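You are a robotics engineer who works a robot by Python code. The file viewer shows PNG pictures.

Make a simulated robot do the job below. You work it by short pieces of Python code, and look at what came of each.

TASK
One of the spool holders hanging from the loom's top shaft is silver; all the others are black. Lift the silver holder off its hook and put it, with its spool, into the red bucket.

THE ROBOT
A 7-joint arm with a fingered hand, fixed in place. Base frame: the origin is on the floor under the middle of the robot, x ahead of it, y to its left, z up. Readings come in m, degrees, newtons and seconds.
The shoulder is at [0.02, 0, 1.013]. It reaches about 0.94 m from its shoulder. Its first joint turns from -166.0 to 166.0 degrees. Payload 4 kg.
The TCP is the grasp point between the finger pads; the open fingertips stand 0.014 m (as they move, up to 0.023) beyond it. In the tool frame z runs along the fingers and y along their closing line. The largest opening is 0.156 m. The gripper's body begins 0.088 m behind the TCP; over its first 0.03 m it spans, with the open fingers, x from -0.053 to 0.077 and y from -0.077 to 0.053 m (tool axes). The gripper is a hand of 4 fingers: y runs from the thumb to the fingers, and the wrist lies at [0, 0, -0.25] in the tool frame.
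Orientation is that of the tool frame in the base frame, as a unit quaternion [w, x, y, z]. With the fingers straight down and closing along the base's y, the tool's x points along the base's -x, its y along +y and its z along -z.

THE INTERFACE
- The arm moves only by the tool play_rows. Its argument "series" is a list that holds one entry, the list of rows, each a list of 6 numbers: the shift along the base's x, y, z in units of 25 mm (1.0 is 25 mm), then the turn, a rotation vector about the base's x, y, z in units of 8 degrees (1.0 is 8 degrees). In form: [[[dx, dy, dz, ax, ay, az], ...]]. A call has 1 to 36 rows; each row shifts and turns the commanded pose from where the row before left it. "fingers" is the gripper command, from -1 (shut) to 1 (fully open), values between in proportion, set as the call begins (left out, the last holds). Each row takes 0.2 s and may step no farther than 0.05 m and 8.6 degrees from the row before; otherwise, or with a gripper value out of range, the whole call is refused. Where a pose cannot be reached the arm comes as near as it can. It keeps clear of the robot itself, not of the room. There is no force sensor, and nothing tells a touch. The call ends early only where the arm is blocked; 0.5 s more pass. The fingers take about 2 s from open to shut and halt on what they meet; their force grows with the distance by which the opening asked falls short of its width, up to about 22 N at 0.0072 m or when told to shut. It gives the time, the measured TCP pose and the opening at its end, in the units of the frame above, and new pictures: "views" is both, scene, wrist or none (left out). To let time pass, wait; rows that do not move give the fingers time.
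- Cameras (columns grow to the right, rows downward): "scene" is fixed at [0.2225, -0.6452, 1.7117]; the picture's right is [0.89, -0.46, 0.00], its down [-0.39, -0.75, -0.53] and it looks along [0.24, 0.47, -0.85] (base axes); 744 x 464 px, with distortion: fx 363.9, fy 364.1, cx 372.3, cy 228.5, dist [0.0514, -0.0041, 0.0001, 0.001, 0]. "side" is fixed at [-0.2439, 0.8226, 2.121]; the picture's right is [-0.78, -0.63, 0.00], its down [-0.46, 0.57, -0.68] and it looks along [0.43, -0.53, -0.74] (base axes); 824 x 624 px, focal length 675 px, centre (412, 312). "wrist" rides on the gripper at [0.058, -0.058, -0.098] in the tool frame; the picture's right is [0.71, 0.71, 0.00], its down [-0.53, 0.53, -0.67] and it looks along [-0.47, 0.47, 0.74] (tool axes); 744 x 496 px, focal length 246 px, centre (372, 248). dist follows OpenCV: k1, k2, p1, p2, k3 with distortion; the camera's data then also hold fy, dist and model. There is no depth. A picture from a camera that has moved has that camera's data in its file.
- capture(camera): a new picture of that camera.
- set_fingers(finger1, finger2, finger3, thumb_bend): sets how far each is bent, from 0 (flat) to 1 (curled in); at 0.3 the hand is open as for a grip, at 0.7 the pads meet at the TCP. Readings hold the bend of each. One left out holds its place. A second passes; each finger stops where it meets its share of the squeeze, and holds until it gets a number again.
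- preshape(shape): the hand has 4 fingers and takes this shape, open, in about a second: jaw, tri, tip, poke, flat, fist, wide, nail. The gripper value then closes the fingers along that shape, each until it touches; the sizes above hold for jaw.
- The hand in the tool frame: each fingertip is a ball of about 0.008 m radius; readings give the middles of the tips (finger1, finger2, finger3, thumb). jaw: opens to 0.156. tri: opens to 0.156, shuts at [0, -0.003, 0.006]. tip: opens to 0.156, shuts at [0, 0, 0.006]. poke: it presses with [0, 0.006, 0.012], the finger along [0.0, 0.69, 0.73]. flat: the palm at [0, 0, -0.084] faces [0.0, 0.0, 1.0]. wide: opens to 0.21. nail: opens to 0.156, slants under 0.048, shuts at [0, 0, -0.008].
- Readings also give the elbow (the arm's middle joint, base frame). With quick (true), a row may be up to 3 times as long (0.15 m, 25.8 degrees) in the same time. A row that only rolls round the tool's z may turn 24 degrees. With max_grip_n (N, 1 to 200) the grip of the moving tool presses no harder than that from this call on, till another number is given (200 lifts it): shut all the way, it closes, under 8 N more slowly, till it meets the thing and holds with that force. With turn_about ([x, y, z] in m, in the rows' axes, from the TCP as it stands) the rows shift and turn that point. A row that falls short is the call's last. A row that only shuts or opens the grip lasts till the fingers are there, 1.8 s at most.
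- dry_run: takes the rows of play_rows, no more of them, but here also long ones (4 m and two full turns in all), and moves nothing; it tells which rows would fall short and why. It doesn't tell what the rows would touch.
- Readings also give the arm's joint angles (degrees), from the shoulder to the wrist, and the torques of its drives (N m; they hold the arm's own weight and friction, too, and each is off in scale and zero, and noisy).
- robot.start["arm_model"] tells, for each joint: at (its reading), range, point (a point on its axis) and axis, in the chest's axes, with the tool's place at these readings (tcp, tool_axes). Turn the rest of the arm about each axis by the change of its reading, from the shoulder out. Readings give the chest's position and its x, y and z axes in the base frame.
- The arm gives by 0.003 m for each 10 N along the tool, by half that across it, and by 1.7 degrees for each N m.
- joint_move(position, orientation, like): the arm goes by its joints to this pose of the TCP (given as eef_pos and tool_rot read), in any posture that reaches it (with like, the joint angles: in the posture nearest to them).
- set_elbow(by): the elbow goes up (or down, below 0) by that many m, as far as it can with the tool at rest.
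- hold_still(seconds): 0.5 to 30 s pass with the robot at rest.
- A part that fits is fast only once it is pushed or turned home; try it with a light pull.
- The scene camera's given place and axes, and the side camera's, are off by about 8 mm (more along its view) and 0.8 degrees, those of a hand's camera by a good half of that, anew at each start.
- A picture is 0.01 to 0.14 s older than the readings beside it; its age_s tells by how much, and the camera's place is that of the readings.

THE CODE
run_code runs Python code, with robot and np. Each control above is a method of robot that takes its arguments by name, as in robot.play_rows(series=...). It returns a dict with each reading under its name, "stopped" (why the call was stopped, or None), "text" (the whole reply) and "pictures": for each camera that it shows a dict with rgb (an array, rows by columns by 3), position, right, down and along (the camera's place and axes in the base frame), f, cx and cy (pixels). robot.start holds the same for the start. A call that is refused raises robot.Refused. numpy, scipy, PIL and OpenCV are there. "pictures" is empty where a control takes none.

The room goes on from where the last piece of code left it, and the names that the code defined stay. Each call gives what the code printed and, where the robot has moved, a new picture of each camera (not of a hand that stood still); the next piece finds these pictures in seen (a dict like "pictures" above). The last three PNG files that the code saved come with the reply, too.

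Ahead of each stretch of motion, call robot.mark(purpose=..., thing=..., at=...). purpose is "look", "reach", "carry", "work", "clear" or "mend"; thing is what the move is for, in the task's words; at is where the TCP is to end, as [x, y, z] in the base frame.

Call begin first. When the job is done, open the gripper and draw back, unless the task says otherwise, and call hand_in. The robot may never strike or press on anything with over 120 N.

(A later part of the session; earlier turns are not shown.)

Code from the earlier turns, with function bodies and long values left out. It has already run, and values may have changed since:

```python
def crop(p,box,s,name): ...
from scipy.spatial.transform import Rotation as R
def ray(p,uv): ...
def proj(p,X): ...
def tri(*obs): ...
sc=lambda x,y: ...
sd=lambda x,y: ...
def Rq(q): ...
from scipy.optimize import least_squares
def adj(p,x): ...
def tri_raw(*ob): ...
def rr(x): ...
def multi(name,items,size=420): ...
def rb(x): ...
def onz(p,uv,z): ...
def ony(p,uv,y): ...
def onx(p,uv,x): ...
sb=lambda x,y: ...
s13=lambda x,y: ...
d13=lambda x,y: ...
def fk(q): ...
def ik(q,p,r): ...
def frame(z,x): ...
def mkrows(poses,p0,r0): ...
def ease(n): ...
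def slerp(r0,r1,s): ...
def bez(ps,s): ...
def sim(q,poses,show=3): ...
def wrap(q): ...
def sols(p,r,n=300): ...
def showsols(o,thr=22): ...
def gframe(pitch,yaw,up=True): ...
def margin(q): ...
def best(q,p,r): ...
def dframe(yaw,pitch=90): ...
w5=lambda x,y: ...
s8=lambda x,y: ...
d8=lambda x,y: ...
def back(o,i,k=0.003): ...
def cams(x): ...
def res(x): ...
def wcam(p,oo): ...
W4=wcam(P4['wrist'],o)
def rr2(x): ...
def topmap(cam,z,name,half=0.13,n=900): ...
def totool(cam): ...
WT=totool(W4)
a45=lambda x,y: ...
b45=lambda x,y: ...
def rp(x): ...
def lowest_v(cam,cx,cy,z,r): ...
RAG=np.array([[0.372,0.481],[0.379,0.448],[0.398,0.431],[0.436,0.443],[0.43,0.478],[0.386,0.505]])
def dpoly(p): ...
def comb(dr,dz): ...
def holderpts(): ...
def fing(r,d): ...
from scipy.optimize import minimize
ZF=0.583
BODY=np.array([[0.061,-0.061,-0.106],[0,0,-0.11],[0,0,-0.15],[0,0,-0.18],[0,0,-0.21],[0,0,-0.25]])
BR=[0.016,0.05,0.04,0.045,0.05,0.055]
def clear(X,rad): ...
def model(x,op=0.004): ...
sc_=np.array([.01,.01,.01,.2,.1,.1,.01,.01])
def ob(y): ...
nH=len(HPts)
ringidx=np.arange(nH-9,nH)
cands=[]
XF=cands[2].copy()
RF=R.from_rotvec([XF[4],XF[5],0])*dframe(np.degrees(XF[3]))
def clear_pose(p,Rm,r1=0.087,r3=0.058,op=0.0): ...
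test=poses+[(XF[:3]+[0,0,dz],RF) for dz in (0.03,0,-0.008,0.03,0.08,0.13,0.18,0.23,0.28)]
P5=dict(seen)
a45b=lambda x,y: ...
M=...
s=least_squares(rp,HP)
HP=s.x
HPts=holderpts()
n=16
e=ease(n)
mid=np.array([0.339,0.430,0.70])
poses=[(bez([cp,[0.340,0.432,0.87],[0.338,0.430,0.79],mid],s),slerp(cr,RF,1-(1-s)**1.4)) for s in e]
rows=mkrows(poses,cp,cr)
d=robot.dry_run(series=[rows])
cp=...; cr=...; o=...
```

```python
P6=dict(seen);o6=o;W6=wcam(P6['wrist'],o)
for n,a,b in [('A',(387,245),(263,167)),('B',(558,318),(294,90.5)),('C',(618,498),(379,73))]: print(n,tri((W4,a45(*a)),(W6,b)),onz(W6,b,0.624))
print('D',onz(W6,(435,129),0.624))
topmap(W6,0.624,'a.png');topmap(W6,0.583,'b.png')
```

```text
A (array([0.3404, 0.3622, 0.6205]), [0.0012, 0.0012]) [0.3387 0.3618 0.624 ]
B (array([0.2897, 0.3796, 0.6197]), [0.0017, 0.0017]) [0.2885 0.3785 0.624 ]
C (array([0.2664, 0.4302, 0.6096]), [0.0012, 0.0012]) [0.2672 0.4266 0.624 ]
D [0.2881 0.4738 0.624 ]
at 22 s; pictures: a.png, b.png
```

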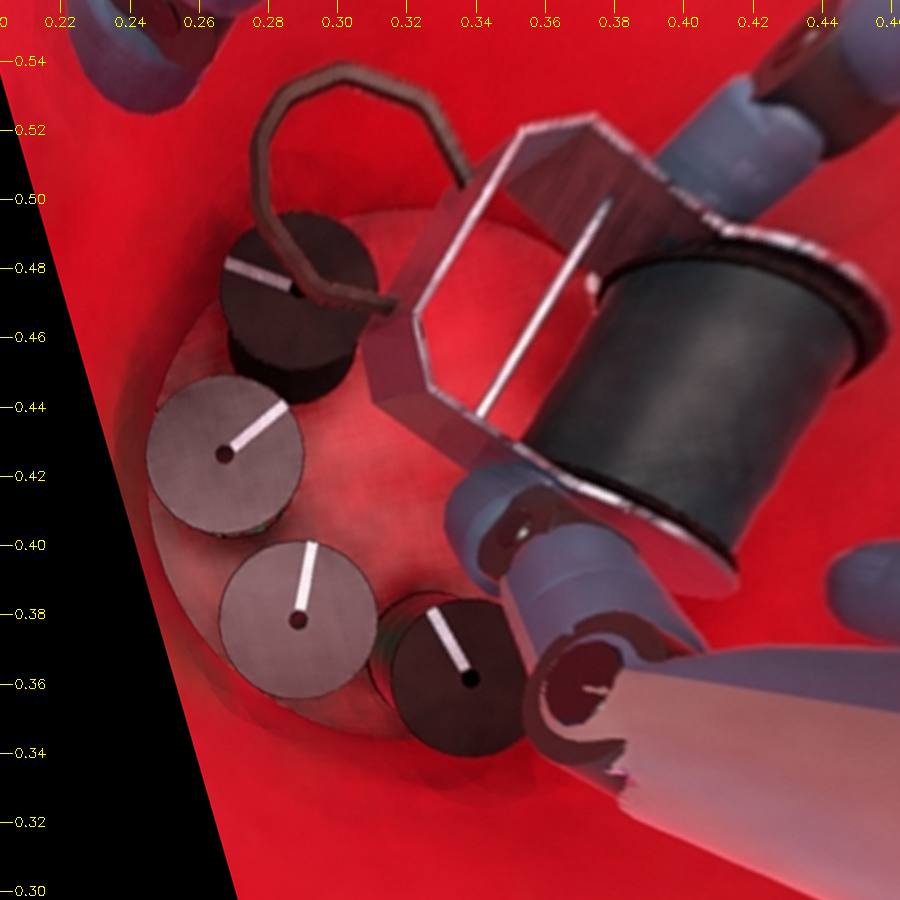

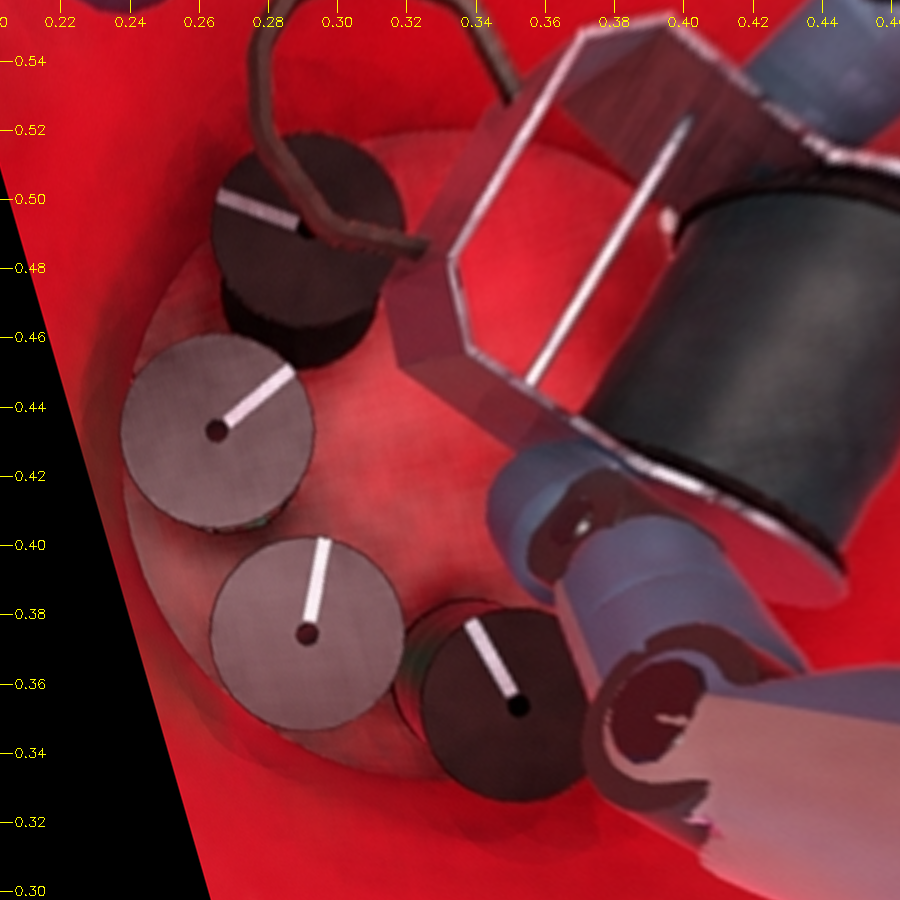

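```python
SP=np.array([[0.3395,0.362],[0.2892,0.379],[0.2677,0.4273],[0.289,0.4745]]);RAG0=RAG.copy();RAG=RAG0-0.0015
def clear(X,rad):
    out=[comb(np.linalg.norm(X[:,:2]-s_,axis=1)-0.0228,X[:,2]-0.624)-rad for s_ in SP]
    out.append(comb(dpoly(X[:,:2]),X[:,2]-0.624)-rad)
    k=np.clip((X[:,2]-0.584)/0.25,0,1);cc=np.array([0.333,0.427])
    out.append(comb(0.094+0.018*k-np.linalg.norm(X[:,:2]-cc,axis=1),X[:,2]-0.838)-rad)
    return np.array(out)
def hand(p,Rm,r3=0.076,op=0.004):
    f2=np.array(fing(0.036+op,(0,1)))+[0,0,.003];f4=np.array(fing(0.0264+op,(0,-1)))+[0,0,.003]
    fp=np.vstack([fing(0.089,(1,0)),fing(r3,(-1,0)),f2,f4])
    rad=np.r_[np.zeros(len(HPts)),np.tile([0.0095,0.011,0.011,0.011,0.012],4),BR]
    return Rm.apply(np.vstack([HPts,fp,BODY]))+p,rad
cands2=[]
for r3 in (0.076,0.06):
  for drop in (0.003,0.007,0.012,0.018):
    def con(y):
        x=y[:6]*sc_[:6];Rm=R.from_rotvec([x[4],x[5],0])*dframe(np.degrees(x[3]))
        X,rad=hand(x[:3],Rm,r3);cl=clear(X,rad);m=np.full(cl.shape,y[6]*.01);m[:5,ringidx]=-0.002
        return np.r_[(cl-m).min(0),drop-((Rm.apply(HP[:3])+x[:3])[2]-0.025-ZF)]*100
    s=minimize(lambda y:-y[6],np.r_[XF[:6]/sc_[:6],0.2],constraints={'type':'ineq','fun':con},bounds=[(None,None)]*4+[(-3,3)]*2+[(-1,2)],method='SLSQP',options=dict(maxiter=100))
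    x=s.x[:6]*sc_[:6];Rm=R.from_rotvec([x[4],x[5],0])*dframe(np.degrees(x[3]));cl=clear(*hand(x[:3],Rm,r3))
    print(r3,drop,'margin',(s.x[6]*10).round(1),x[:3].round(4),np.degrees(x[3:6]).round(1),'| holder',(cl[:,:nH-9].min(1)*1000).round(0),'ring',(cl[:,ringidx].min()*1000).round(0),'fingers',(cl[:,nH:nH+20].min(1)*1000).round(0),'body',(cl[5,nH+20:]*1000).round(0))
    cands2.append((x[:3],Rm))
```

```text
0.076 0.003 margin 2.6 [0.3392 0.4265 0.6275] [-118.4    6.6    8. ] | holder [13. 21.  7.  3.  3. 39.] ring -2.0 fingers [ 3.  3. 15.  7.  3.  3.] body [17. 30. 36. 27. 19. 16.]
0.076 0.007 margin 3.7 [0.3394 0.4283 0.6322] [-122.8    9.4    9. ] | holder [12. 25.  9.  4.  4. 39.] ring 5.0 fingers [ 8.  4. 25. 14.  4.  4.] body [20. 26. 30. 21. 11.  9.]
0.076 0.012 margin 4.8 [0.3371 0.4256 0.6365] [-126.9    5.8    8. ] | holder [ 5. 21.  7.  5. 11. 41.] ring 6.0 fingers [12.  5. 24. 14.  6.  5.] body [20. 32. 38. 30. 22. 24.]
0.076 0.018 margin 5.2 [0.3366 0.4246 0.6421] [-126.6    7.8    5.7] | holder [ 5. 21.  8.  5. 11. 42.] ring 11.0 fingers [14.  6. 25. 19.  9.  5.] body [13. 33. 40. 32. 24. 28.]
0.06 0.003 margin 2.8 [0.3398 0.4259 0.6283] [-118.7    9.1   10.1] | holder [12. 22.  7.  3.  3. 38.] ring 2.0 fingers [ 3.  3. 18. 12.  3.  5.] body [19. 23. 26. 16.  7.  3.]
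0.06 0.007 margin 4.2 [0.3404 0.4249 0.6324] [-120.2    8.7   10.4] | holder [12. 21.  8.  4.  4. 38.] ring 5.0 fingers [ 4.  4. 22. 15.  4.  4.] body [20. 22. 26. 16.  6.  5.]
0.06 0.012 margin 6.3 [0.34   0.4226 0.6362] [-120.9    4.9    7.5] | holder [ 8. 19.  8.  6.  7. 38.] ring 5.0 fingers [ 6.  6. 19. 13.  6.  6.] body [19. 30. 37. 29. 21. 24.]
0.06 0.018 margin 7.8 [0.3399 0.4224 0.6415] [-122.8    5.6    5. ] | holder [ 8. 20.  9.  8.  8. 38.] ring 9.0 fingers [ 9.  8. 23. 15.  8.  8.] body [14. 33. 41. 34. 27. 33.]
at 22 s; pictures: none, as the robot has not moved
```

```python
RF2=R.from_rotvec(np.radians([7.5,8.4,0]))*dframe(-120);pf=np.array([0.3396,0.4276,0.629])
ss=[0.1,0.28,0.48,0.66,0.8,0.9,0.96,1.0]
poses=[(np.r_[cp[:2]+(pf-cp)[:2]*min(1,1.5*s),cp[2]+(pf-cp)[2]*s],slerp(cr,RF2,min(1,1.5*s))) for s in ss]
print([(clear(*hand(p,r,op=0)).min()*1000).round(0) for p,r in poses])
rows=mkrows(poses,cp,cr)
d=robot.dry_run(series=[rows]);print(d['text'])
if 'every row' in d['text']:
    robot.mark(purpose='carry',thing='silver spool holder',at=[float(v) for v in pf])
    o=robot.play_rows(series=[rows],views='both');print(o['text']);cp,cr=poses[-1];print(cp)
    crop(robot.capture(camera='side')['pictures']['side'],(220,400,420,600),4.5,'b.png')
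    crop(o['pictures']['wrist'],(150,0,620,380),2.5,'a.png')
```

```text
[np.float64(9.0), np.float64(7.0), np.float64(6.0), np.float64(4.0), np.float64(3.0), np.float64(2.0), np.float64(2.0), np.float64(0.0)]
every row is in reach
fingertips at the last pose, as now bent (base frame): [[0.263, 0.471, 0.641], [0.356, 0.46, 0.62], [0.402, 0.392, 0.606], [0.324, 0.406, 0.617]]
time: 23.9
eef_pos: [0.3397, 0.4267, 0.6285]
tool_rot: [-0.088, 0.257, 0.961, 0.044]
grip_width: 0.0777
shape: fingers
bend: [0.28, 0.55, 0.35, 0.65]
fingertips: [[0.0892, -0.0005, 0.0049], [0.0, 0.0364, 0.0095], [-0.0761, 0.0005, 0.0078], [0.0007, -0.0264, 0.0109]]
joint angles: [93.2, -78.1, 123.7, 87.9, -96.3, -65.4, 122.5]
joint torques: [-0.13, 19.38, -6.14, -2.25, 0.44, -0.09, -0.08]
elbow: [0.0675, 0.3206, 1.062]
joints allow a turn about the tool's z of: [50.0, -300.0]
chest position: [-0.0003, 0.0005, 1.0137]
chest axes: [[1.0, 0.0, 0.0], [0.0, 1.0, 0.0], [0.0, 0.0, 1.0]]
[0.3396 0.4276 0.629 ]
at 24 s; pictures: scene, wrist, side, b.png, a.png
```

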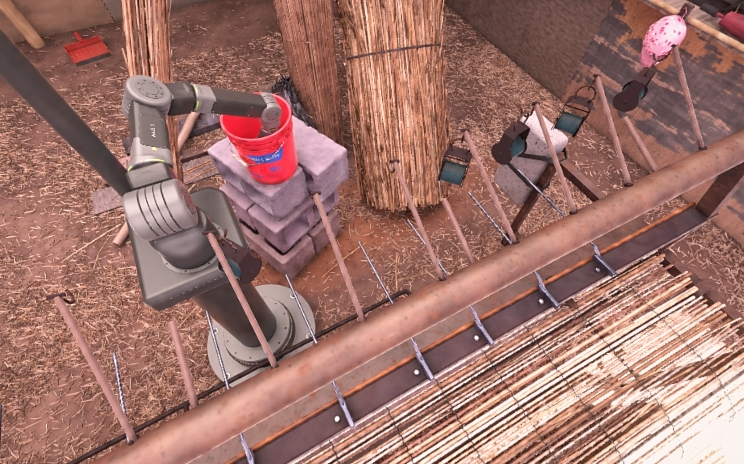

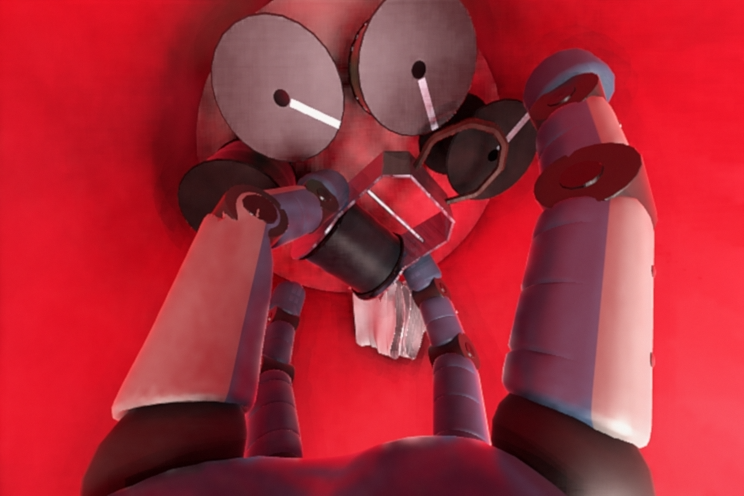

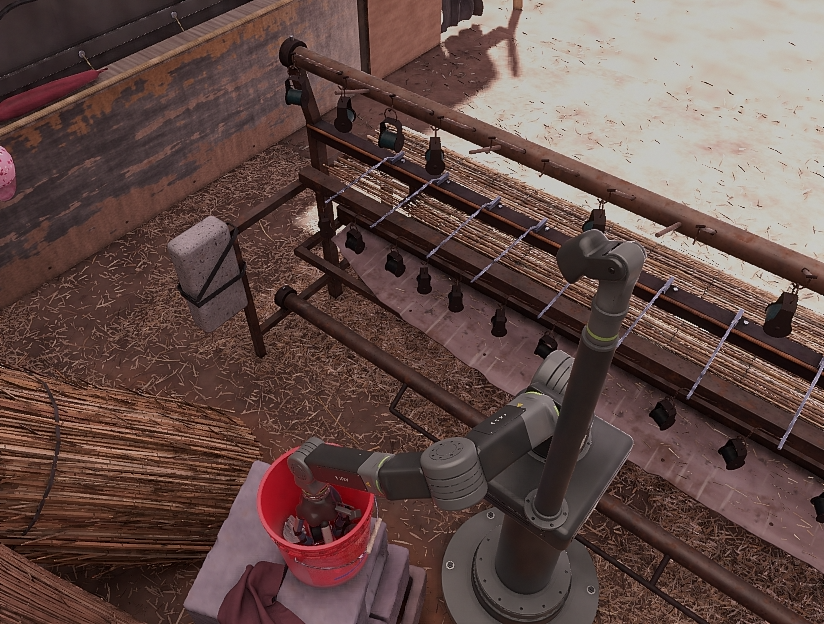

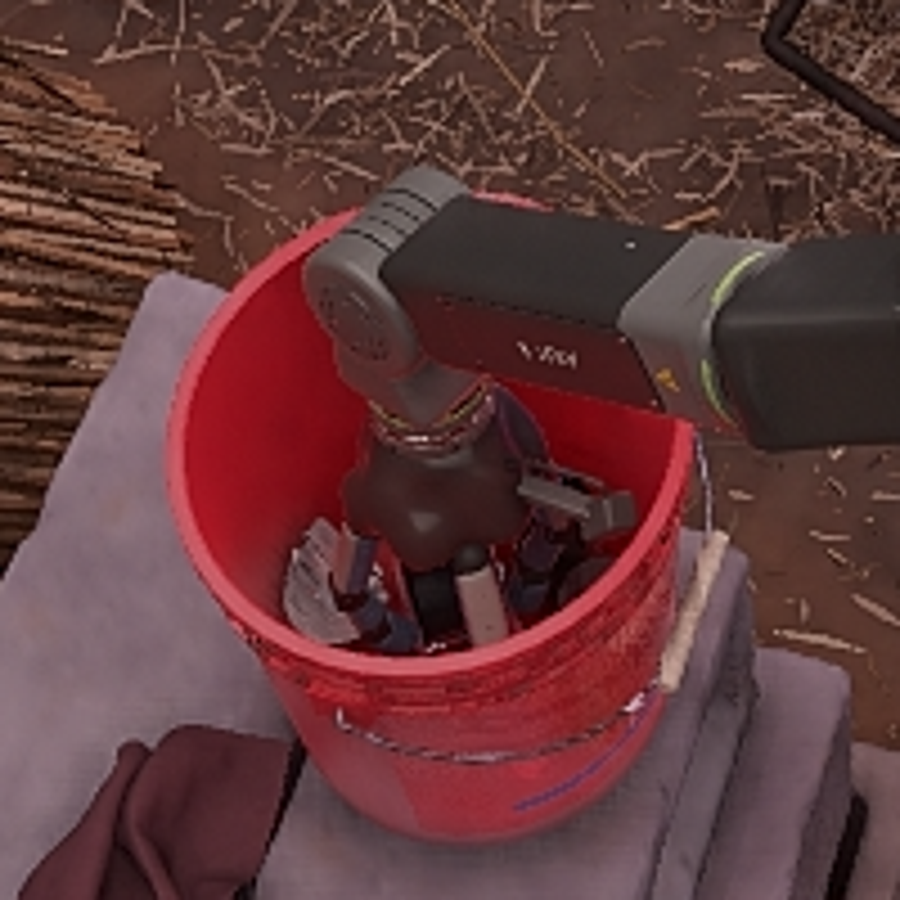

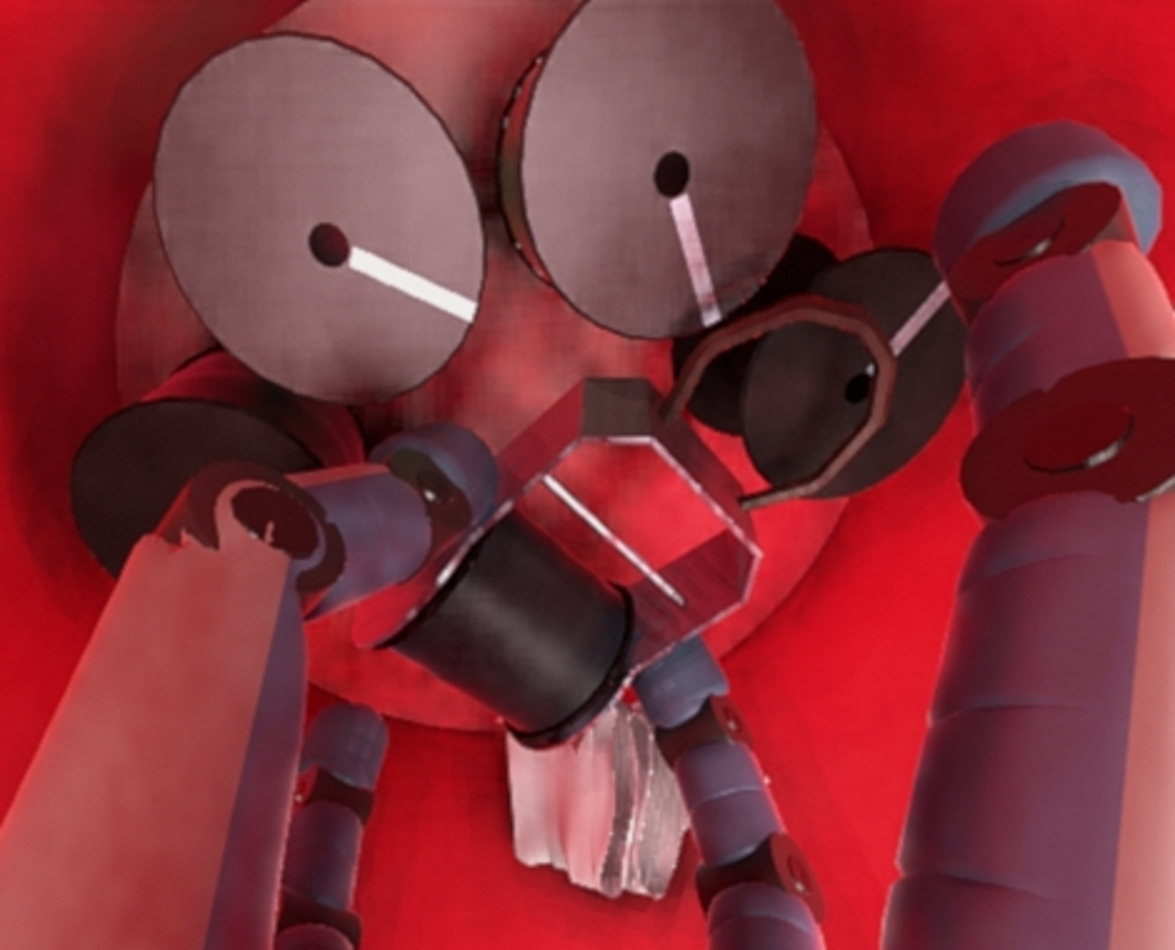

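```python
robot.mark(purpose='clear',thing='silver spool holder',at=[0.36,0.42,0.93])
o=robot.set_fingers(finger2=0.505,finger3=0.35,thumb_bend=0.605);print(o['text'])
crop(robot.capture(camera='wrist')['pictures']['wrist'],(150,0,620,380),2.5,'a.png')
```

```text
time: 24.8
eef_pos: [0.3389, 0.4263, 0.628]
tool_rot: [-0.088, 0.256, 0.962, 0.044]
grip_width: 0.0783
shape: fingers
bend: [0.28, 0.5, 0.35, 0.59]
fingertips: [[0.0892, -0.0005, 0.0049], [-0.0004, 0.0466, 0.0066], [-0.076, 0.0003, 0.0065], [0.0, -0.0285, 0.0073]]
joint angles: [93.2, -78.0, 123.7, 87.9, -96.3, -65.4, 122.5]
joint torques: [-0.53, 19.1, -5.89, -2.24, 0.26, -0.1, -0.06]
elbow: [0.0685, 0.322, 1.0595]
chest position: [-0.0003, 0.0005, 1.0137]
chest axes: [[1.0, 0.0, 0.0], [0.0, 1.0, 0.0], [0.0, 0.0, 1.0]]
at 25 s; pictures: scene, wrist, side, a.png
```

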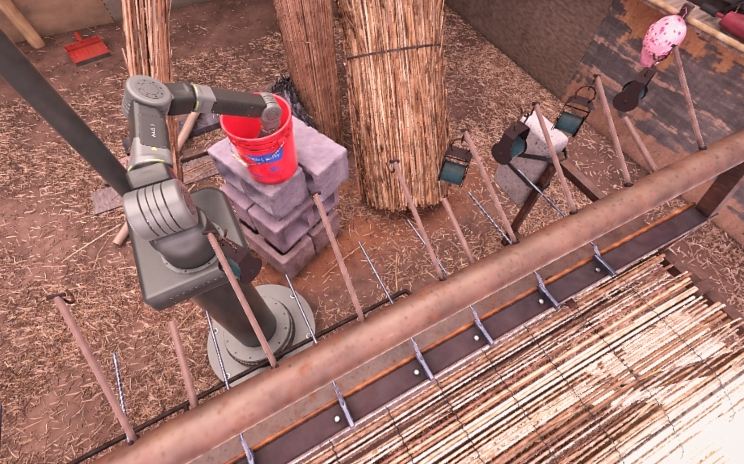

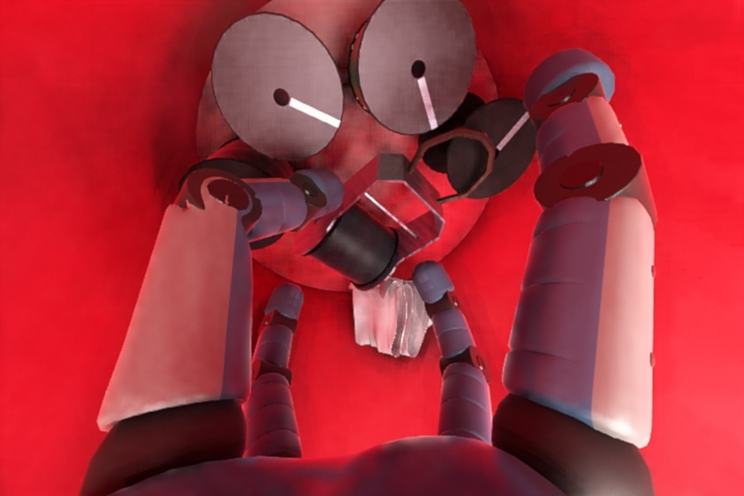

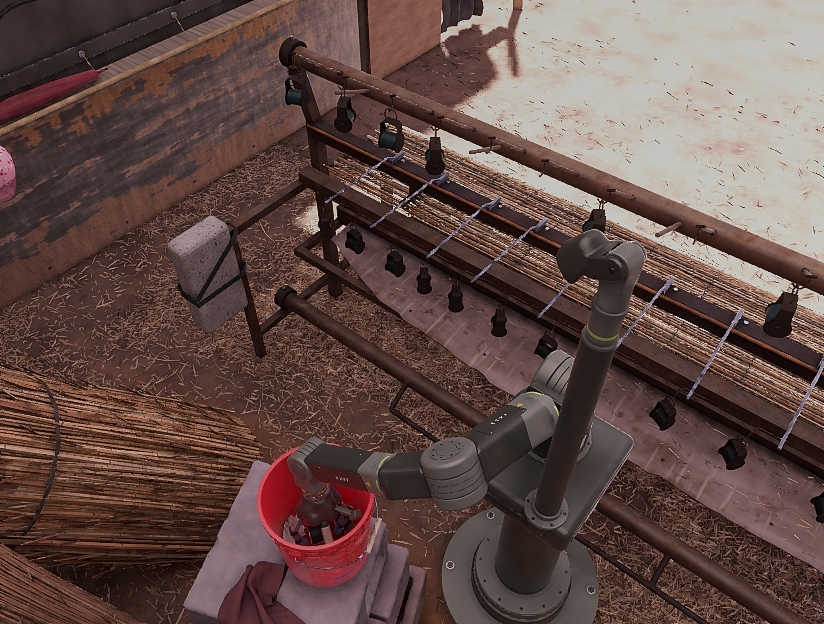

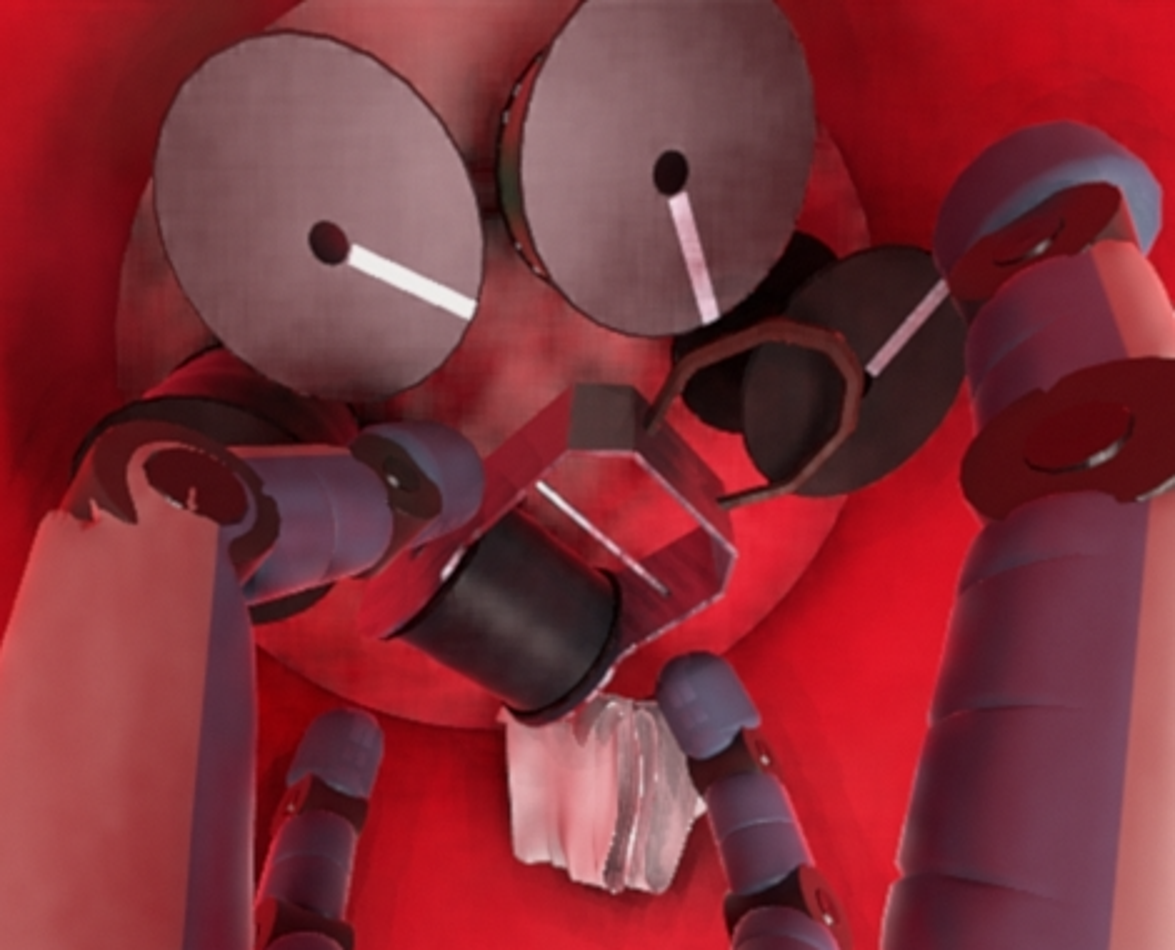

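```python
zs=[0.637,0.655,0.68,0.712,0.748,0.785,0.822,0.855,0.88]
up1=[(np.array([cp[0]+0.002*min(1,(z-cp[2])/0.15),cp[1],z]),cr) for z in zs]
up2=[(up1[-1][0]+np.array([0.06*s**1.5,-0.015*s,0.09*s]),cr) for s in ease(7)]
def handonly(p,r):
    X,rad=hand(p,r,op=0.0);X2,_=hand(p,r,op=0.0106);X[nH+10:nH+15]=X2[nH+10:nH+15]
    return (clear(X[nH:],rad[nH:]).min()*1000).round(0)
print([handonly(p,r) for p,r in up1+up2])
d=robot.dry_run(series=[mkrows(up1+up2,cp,cr)]);print(d['text'])
if 'every row' in d['text']:
    robot.mark(purpose='clear',thing='silver spool holder',at=[float(v) for v in up2[-1][0]])
    o=robot.play_rows(series=[mkrows(up1,cp,cr)]);print(o['stopped'],o['eef_pos']);cp,cr=up1[-1]
    if o['stopped'] is None and o['eef_pos'][2]>0.87:
        o=robot.play_rows(series=[mkrows(up2,cp,cr)],fingers=1,views='both');print(o['text']);cp,cr=up2[-1]
        crop(robot.capture(camera='side')['pictures']['side'],(220,400,420,600),4.5,'b.png')
        W7=wcam(o['pictures']['wrist'],o);topmap(W7,0.624,'a.png')
```

```text
[np.float64(3.0), np.float64(4.0), np.float64(6.0), np.float64(8.0), np.float64(10.0), np.float64(12.0), np.float64(15.0), np.float64(19.0), np.float64(28.0), np.float64(31.0), np.float64(37.0), np.float64(50.0), np.float64(66.0), np.float64(85.0), np.float64(97.0), np.float64(102.0)]
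every row is in reach
fingertips at the last pose, as now bent (base frame): [[0.325, 0.456, 0.982], [0.424, 0.454, 0.964], [0.465, 0.376, 0.949], [0.386, 0.388, 0.961]]
None [0.3428, 0.4291, 0.8794]
time: 29.1
eef_pos: [0.4018, 0.4131, 0.9694]
tool_rot: [-0.087, 0.256, 0.962, 0.043]
grip_width: 0.1555
shape: tip
bend: [0.03, 0.3, 0.04, 0.3]
fingertips: [[0.1144, -0.0003, -0.0111], [-0.0006, 0.0858, 0.0054], [-0.114, -0.0002, -0.0108], [-0.0004, -0.0857, 0.0066]]
joint angles: [97.5, -55.2, 102.5, 72.7, -117.5, -96.3, 134.1]
joint torques: [0.03, 17.96, -5.48, -5.68, 0.4, -0.22, -0.01]
elbow: [0.0926, 0.2668, 1.1908]
joints allow a turn about the tool's z of: [40.0, -320.0]
chest position: [-0.0003, 0.0005, 1.0137]
chest axes: [[1.0, 0.0, 0.0], [0.0, 1.0, 0.0], [0.0, 0.0, 1.0]]
at 29 s; pictures: scene, wrist, side, b.png, a.png
```

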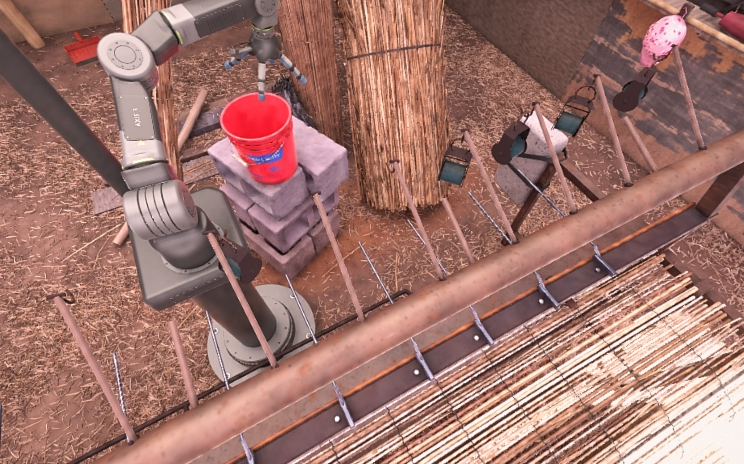

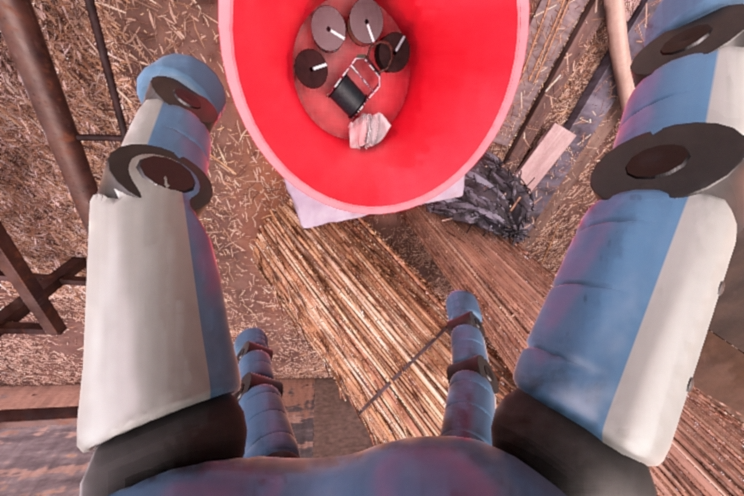

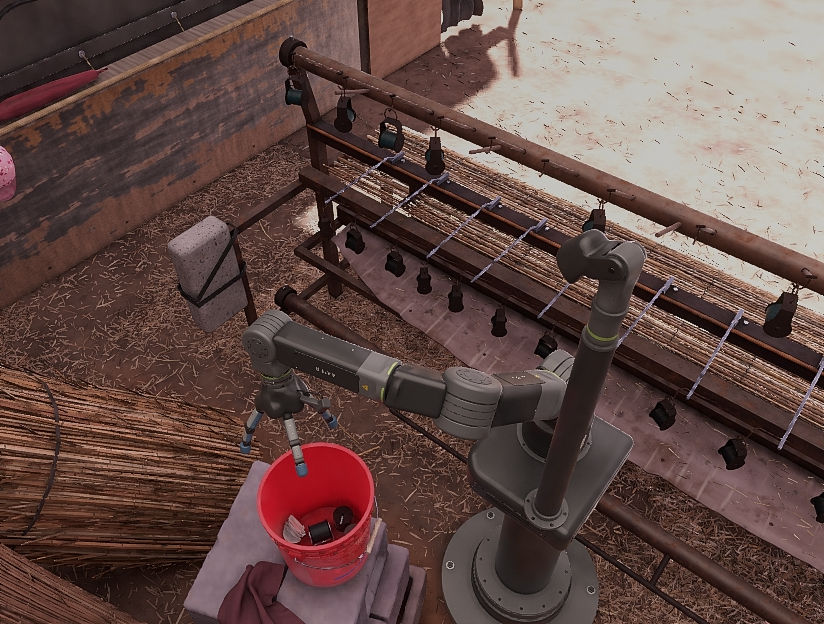

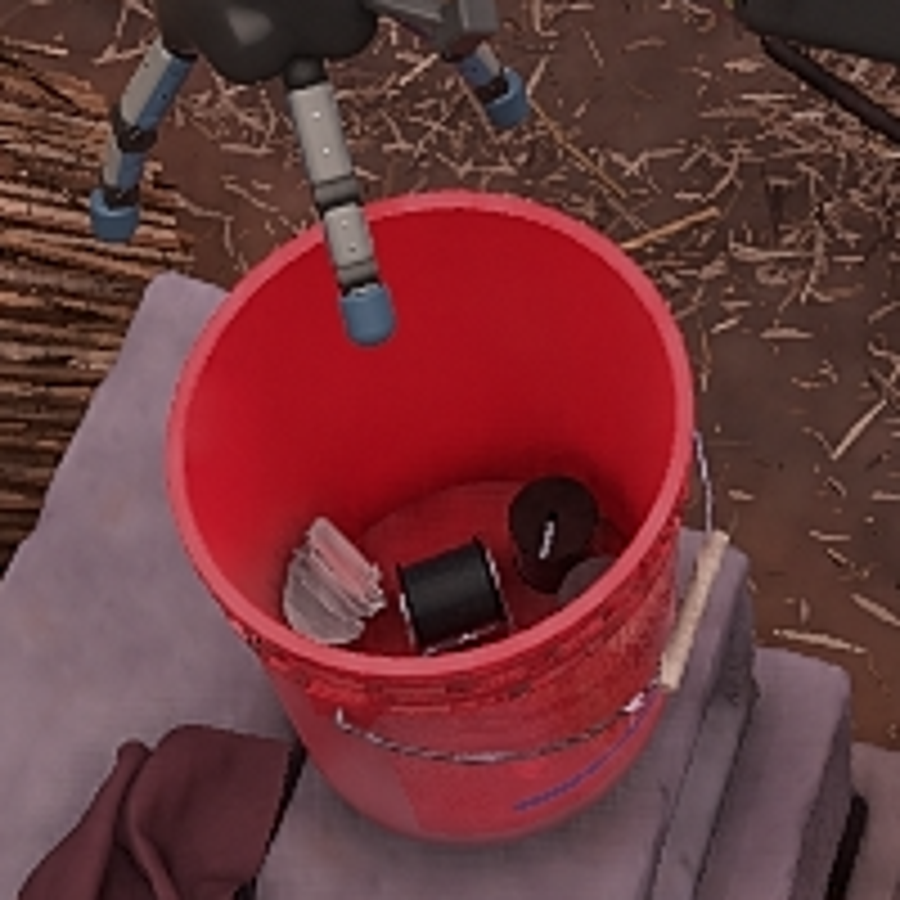

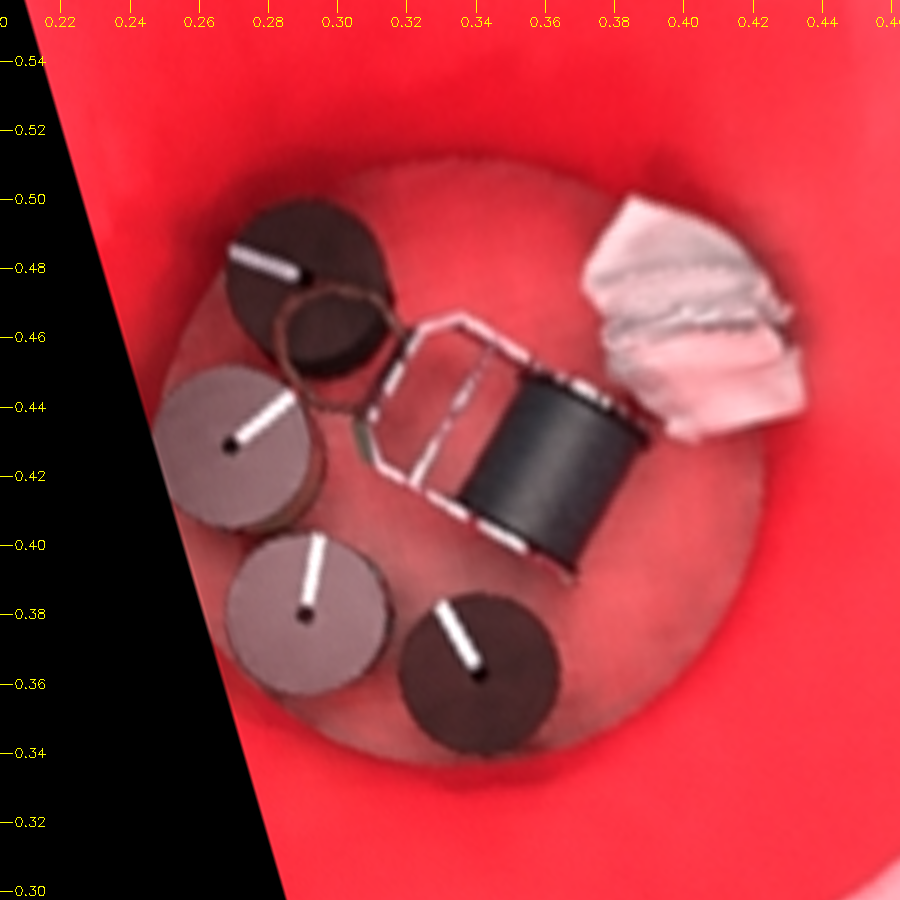

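Request:
hand_in()

```text
Handed in.
```

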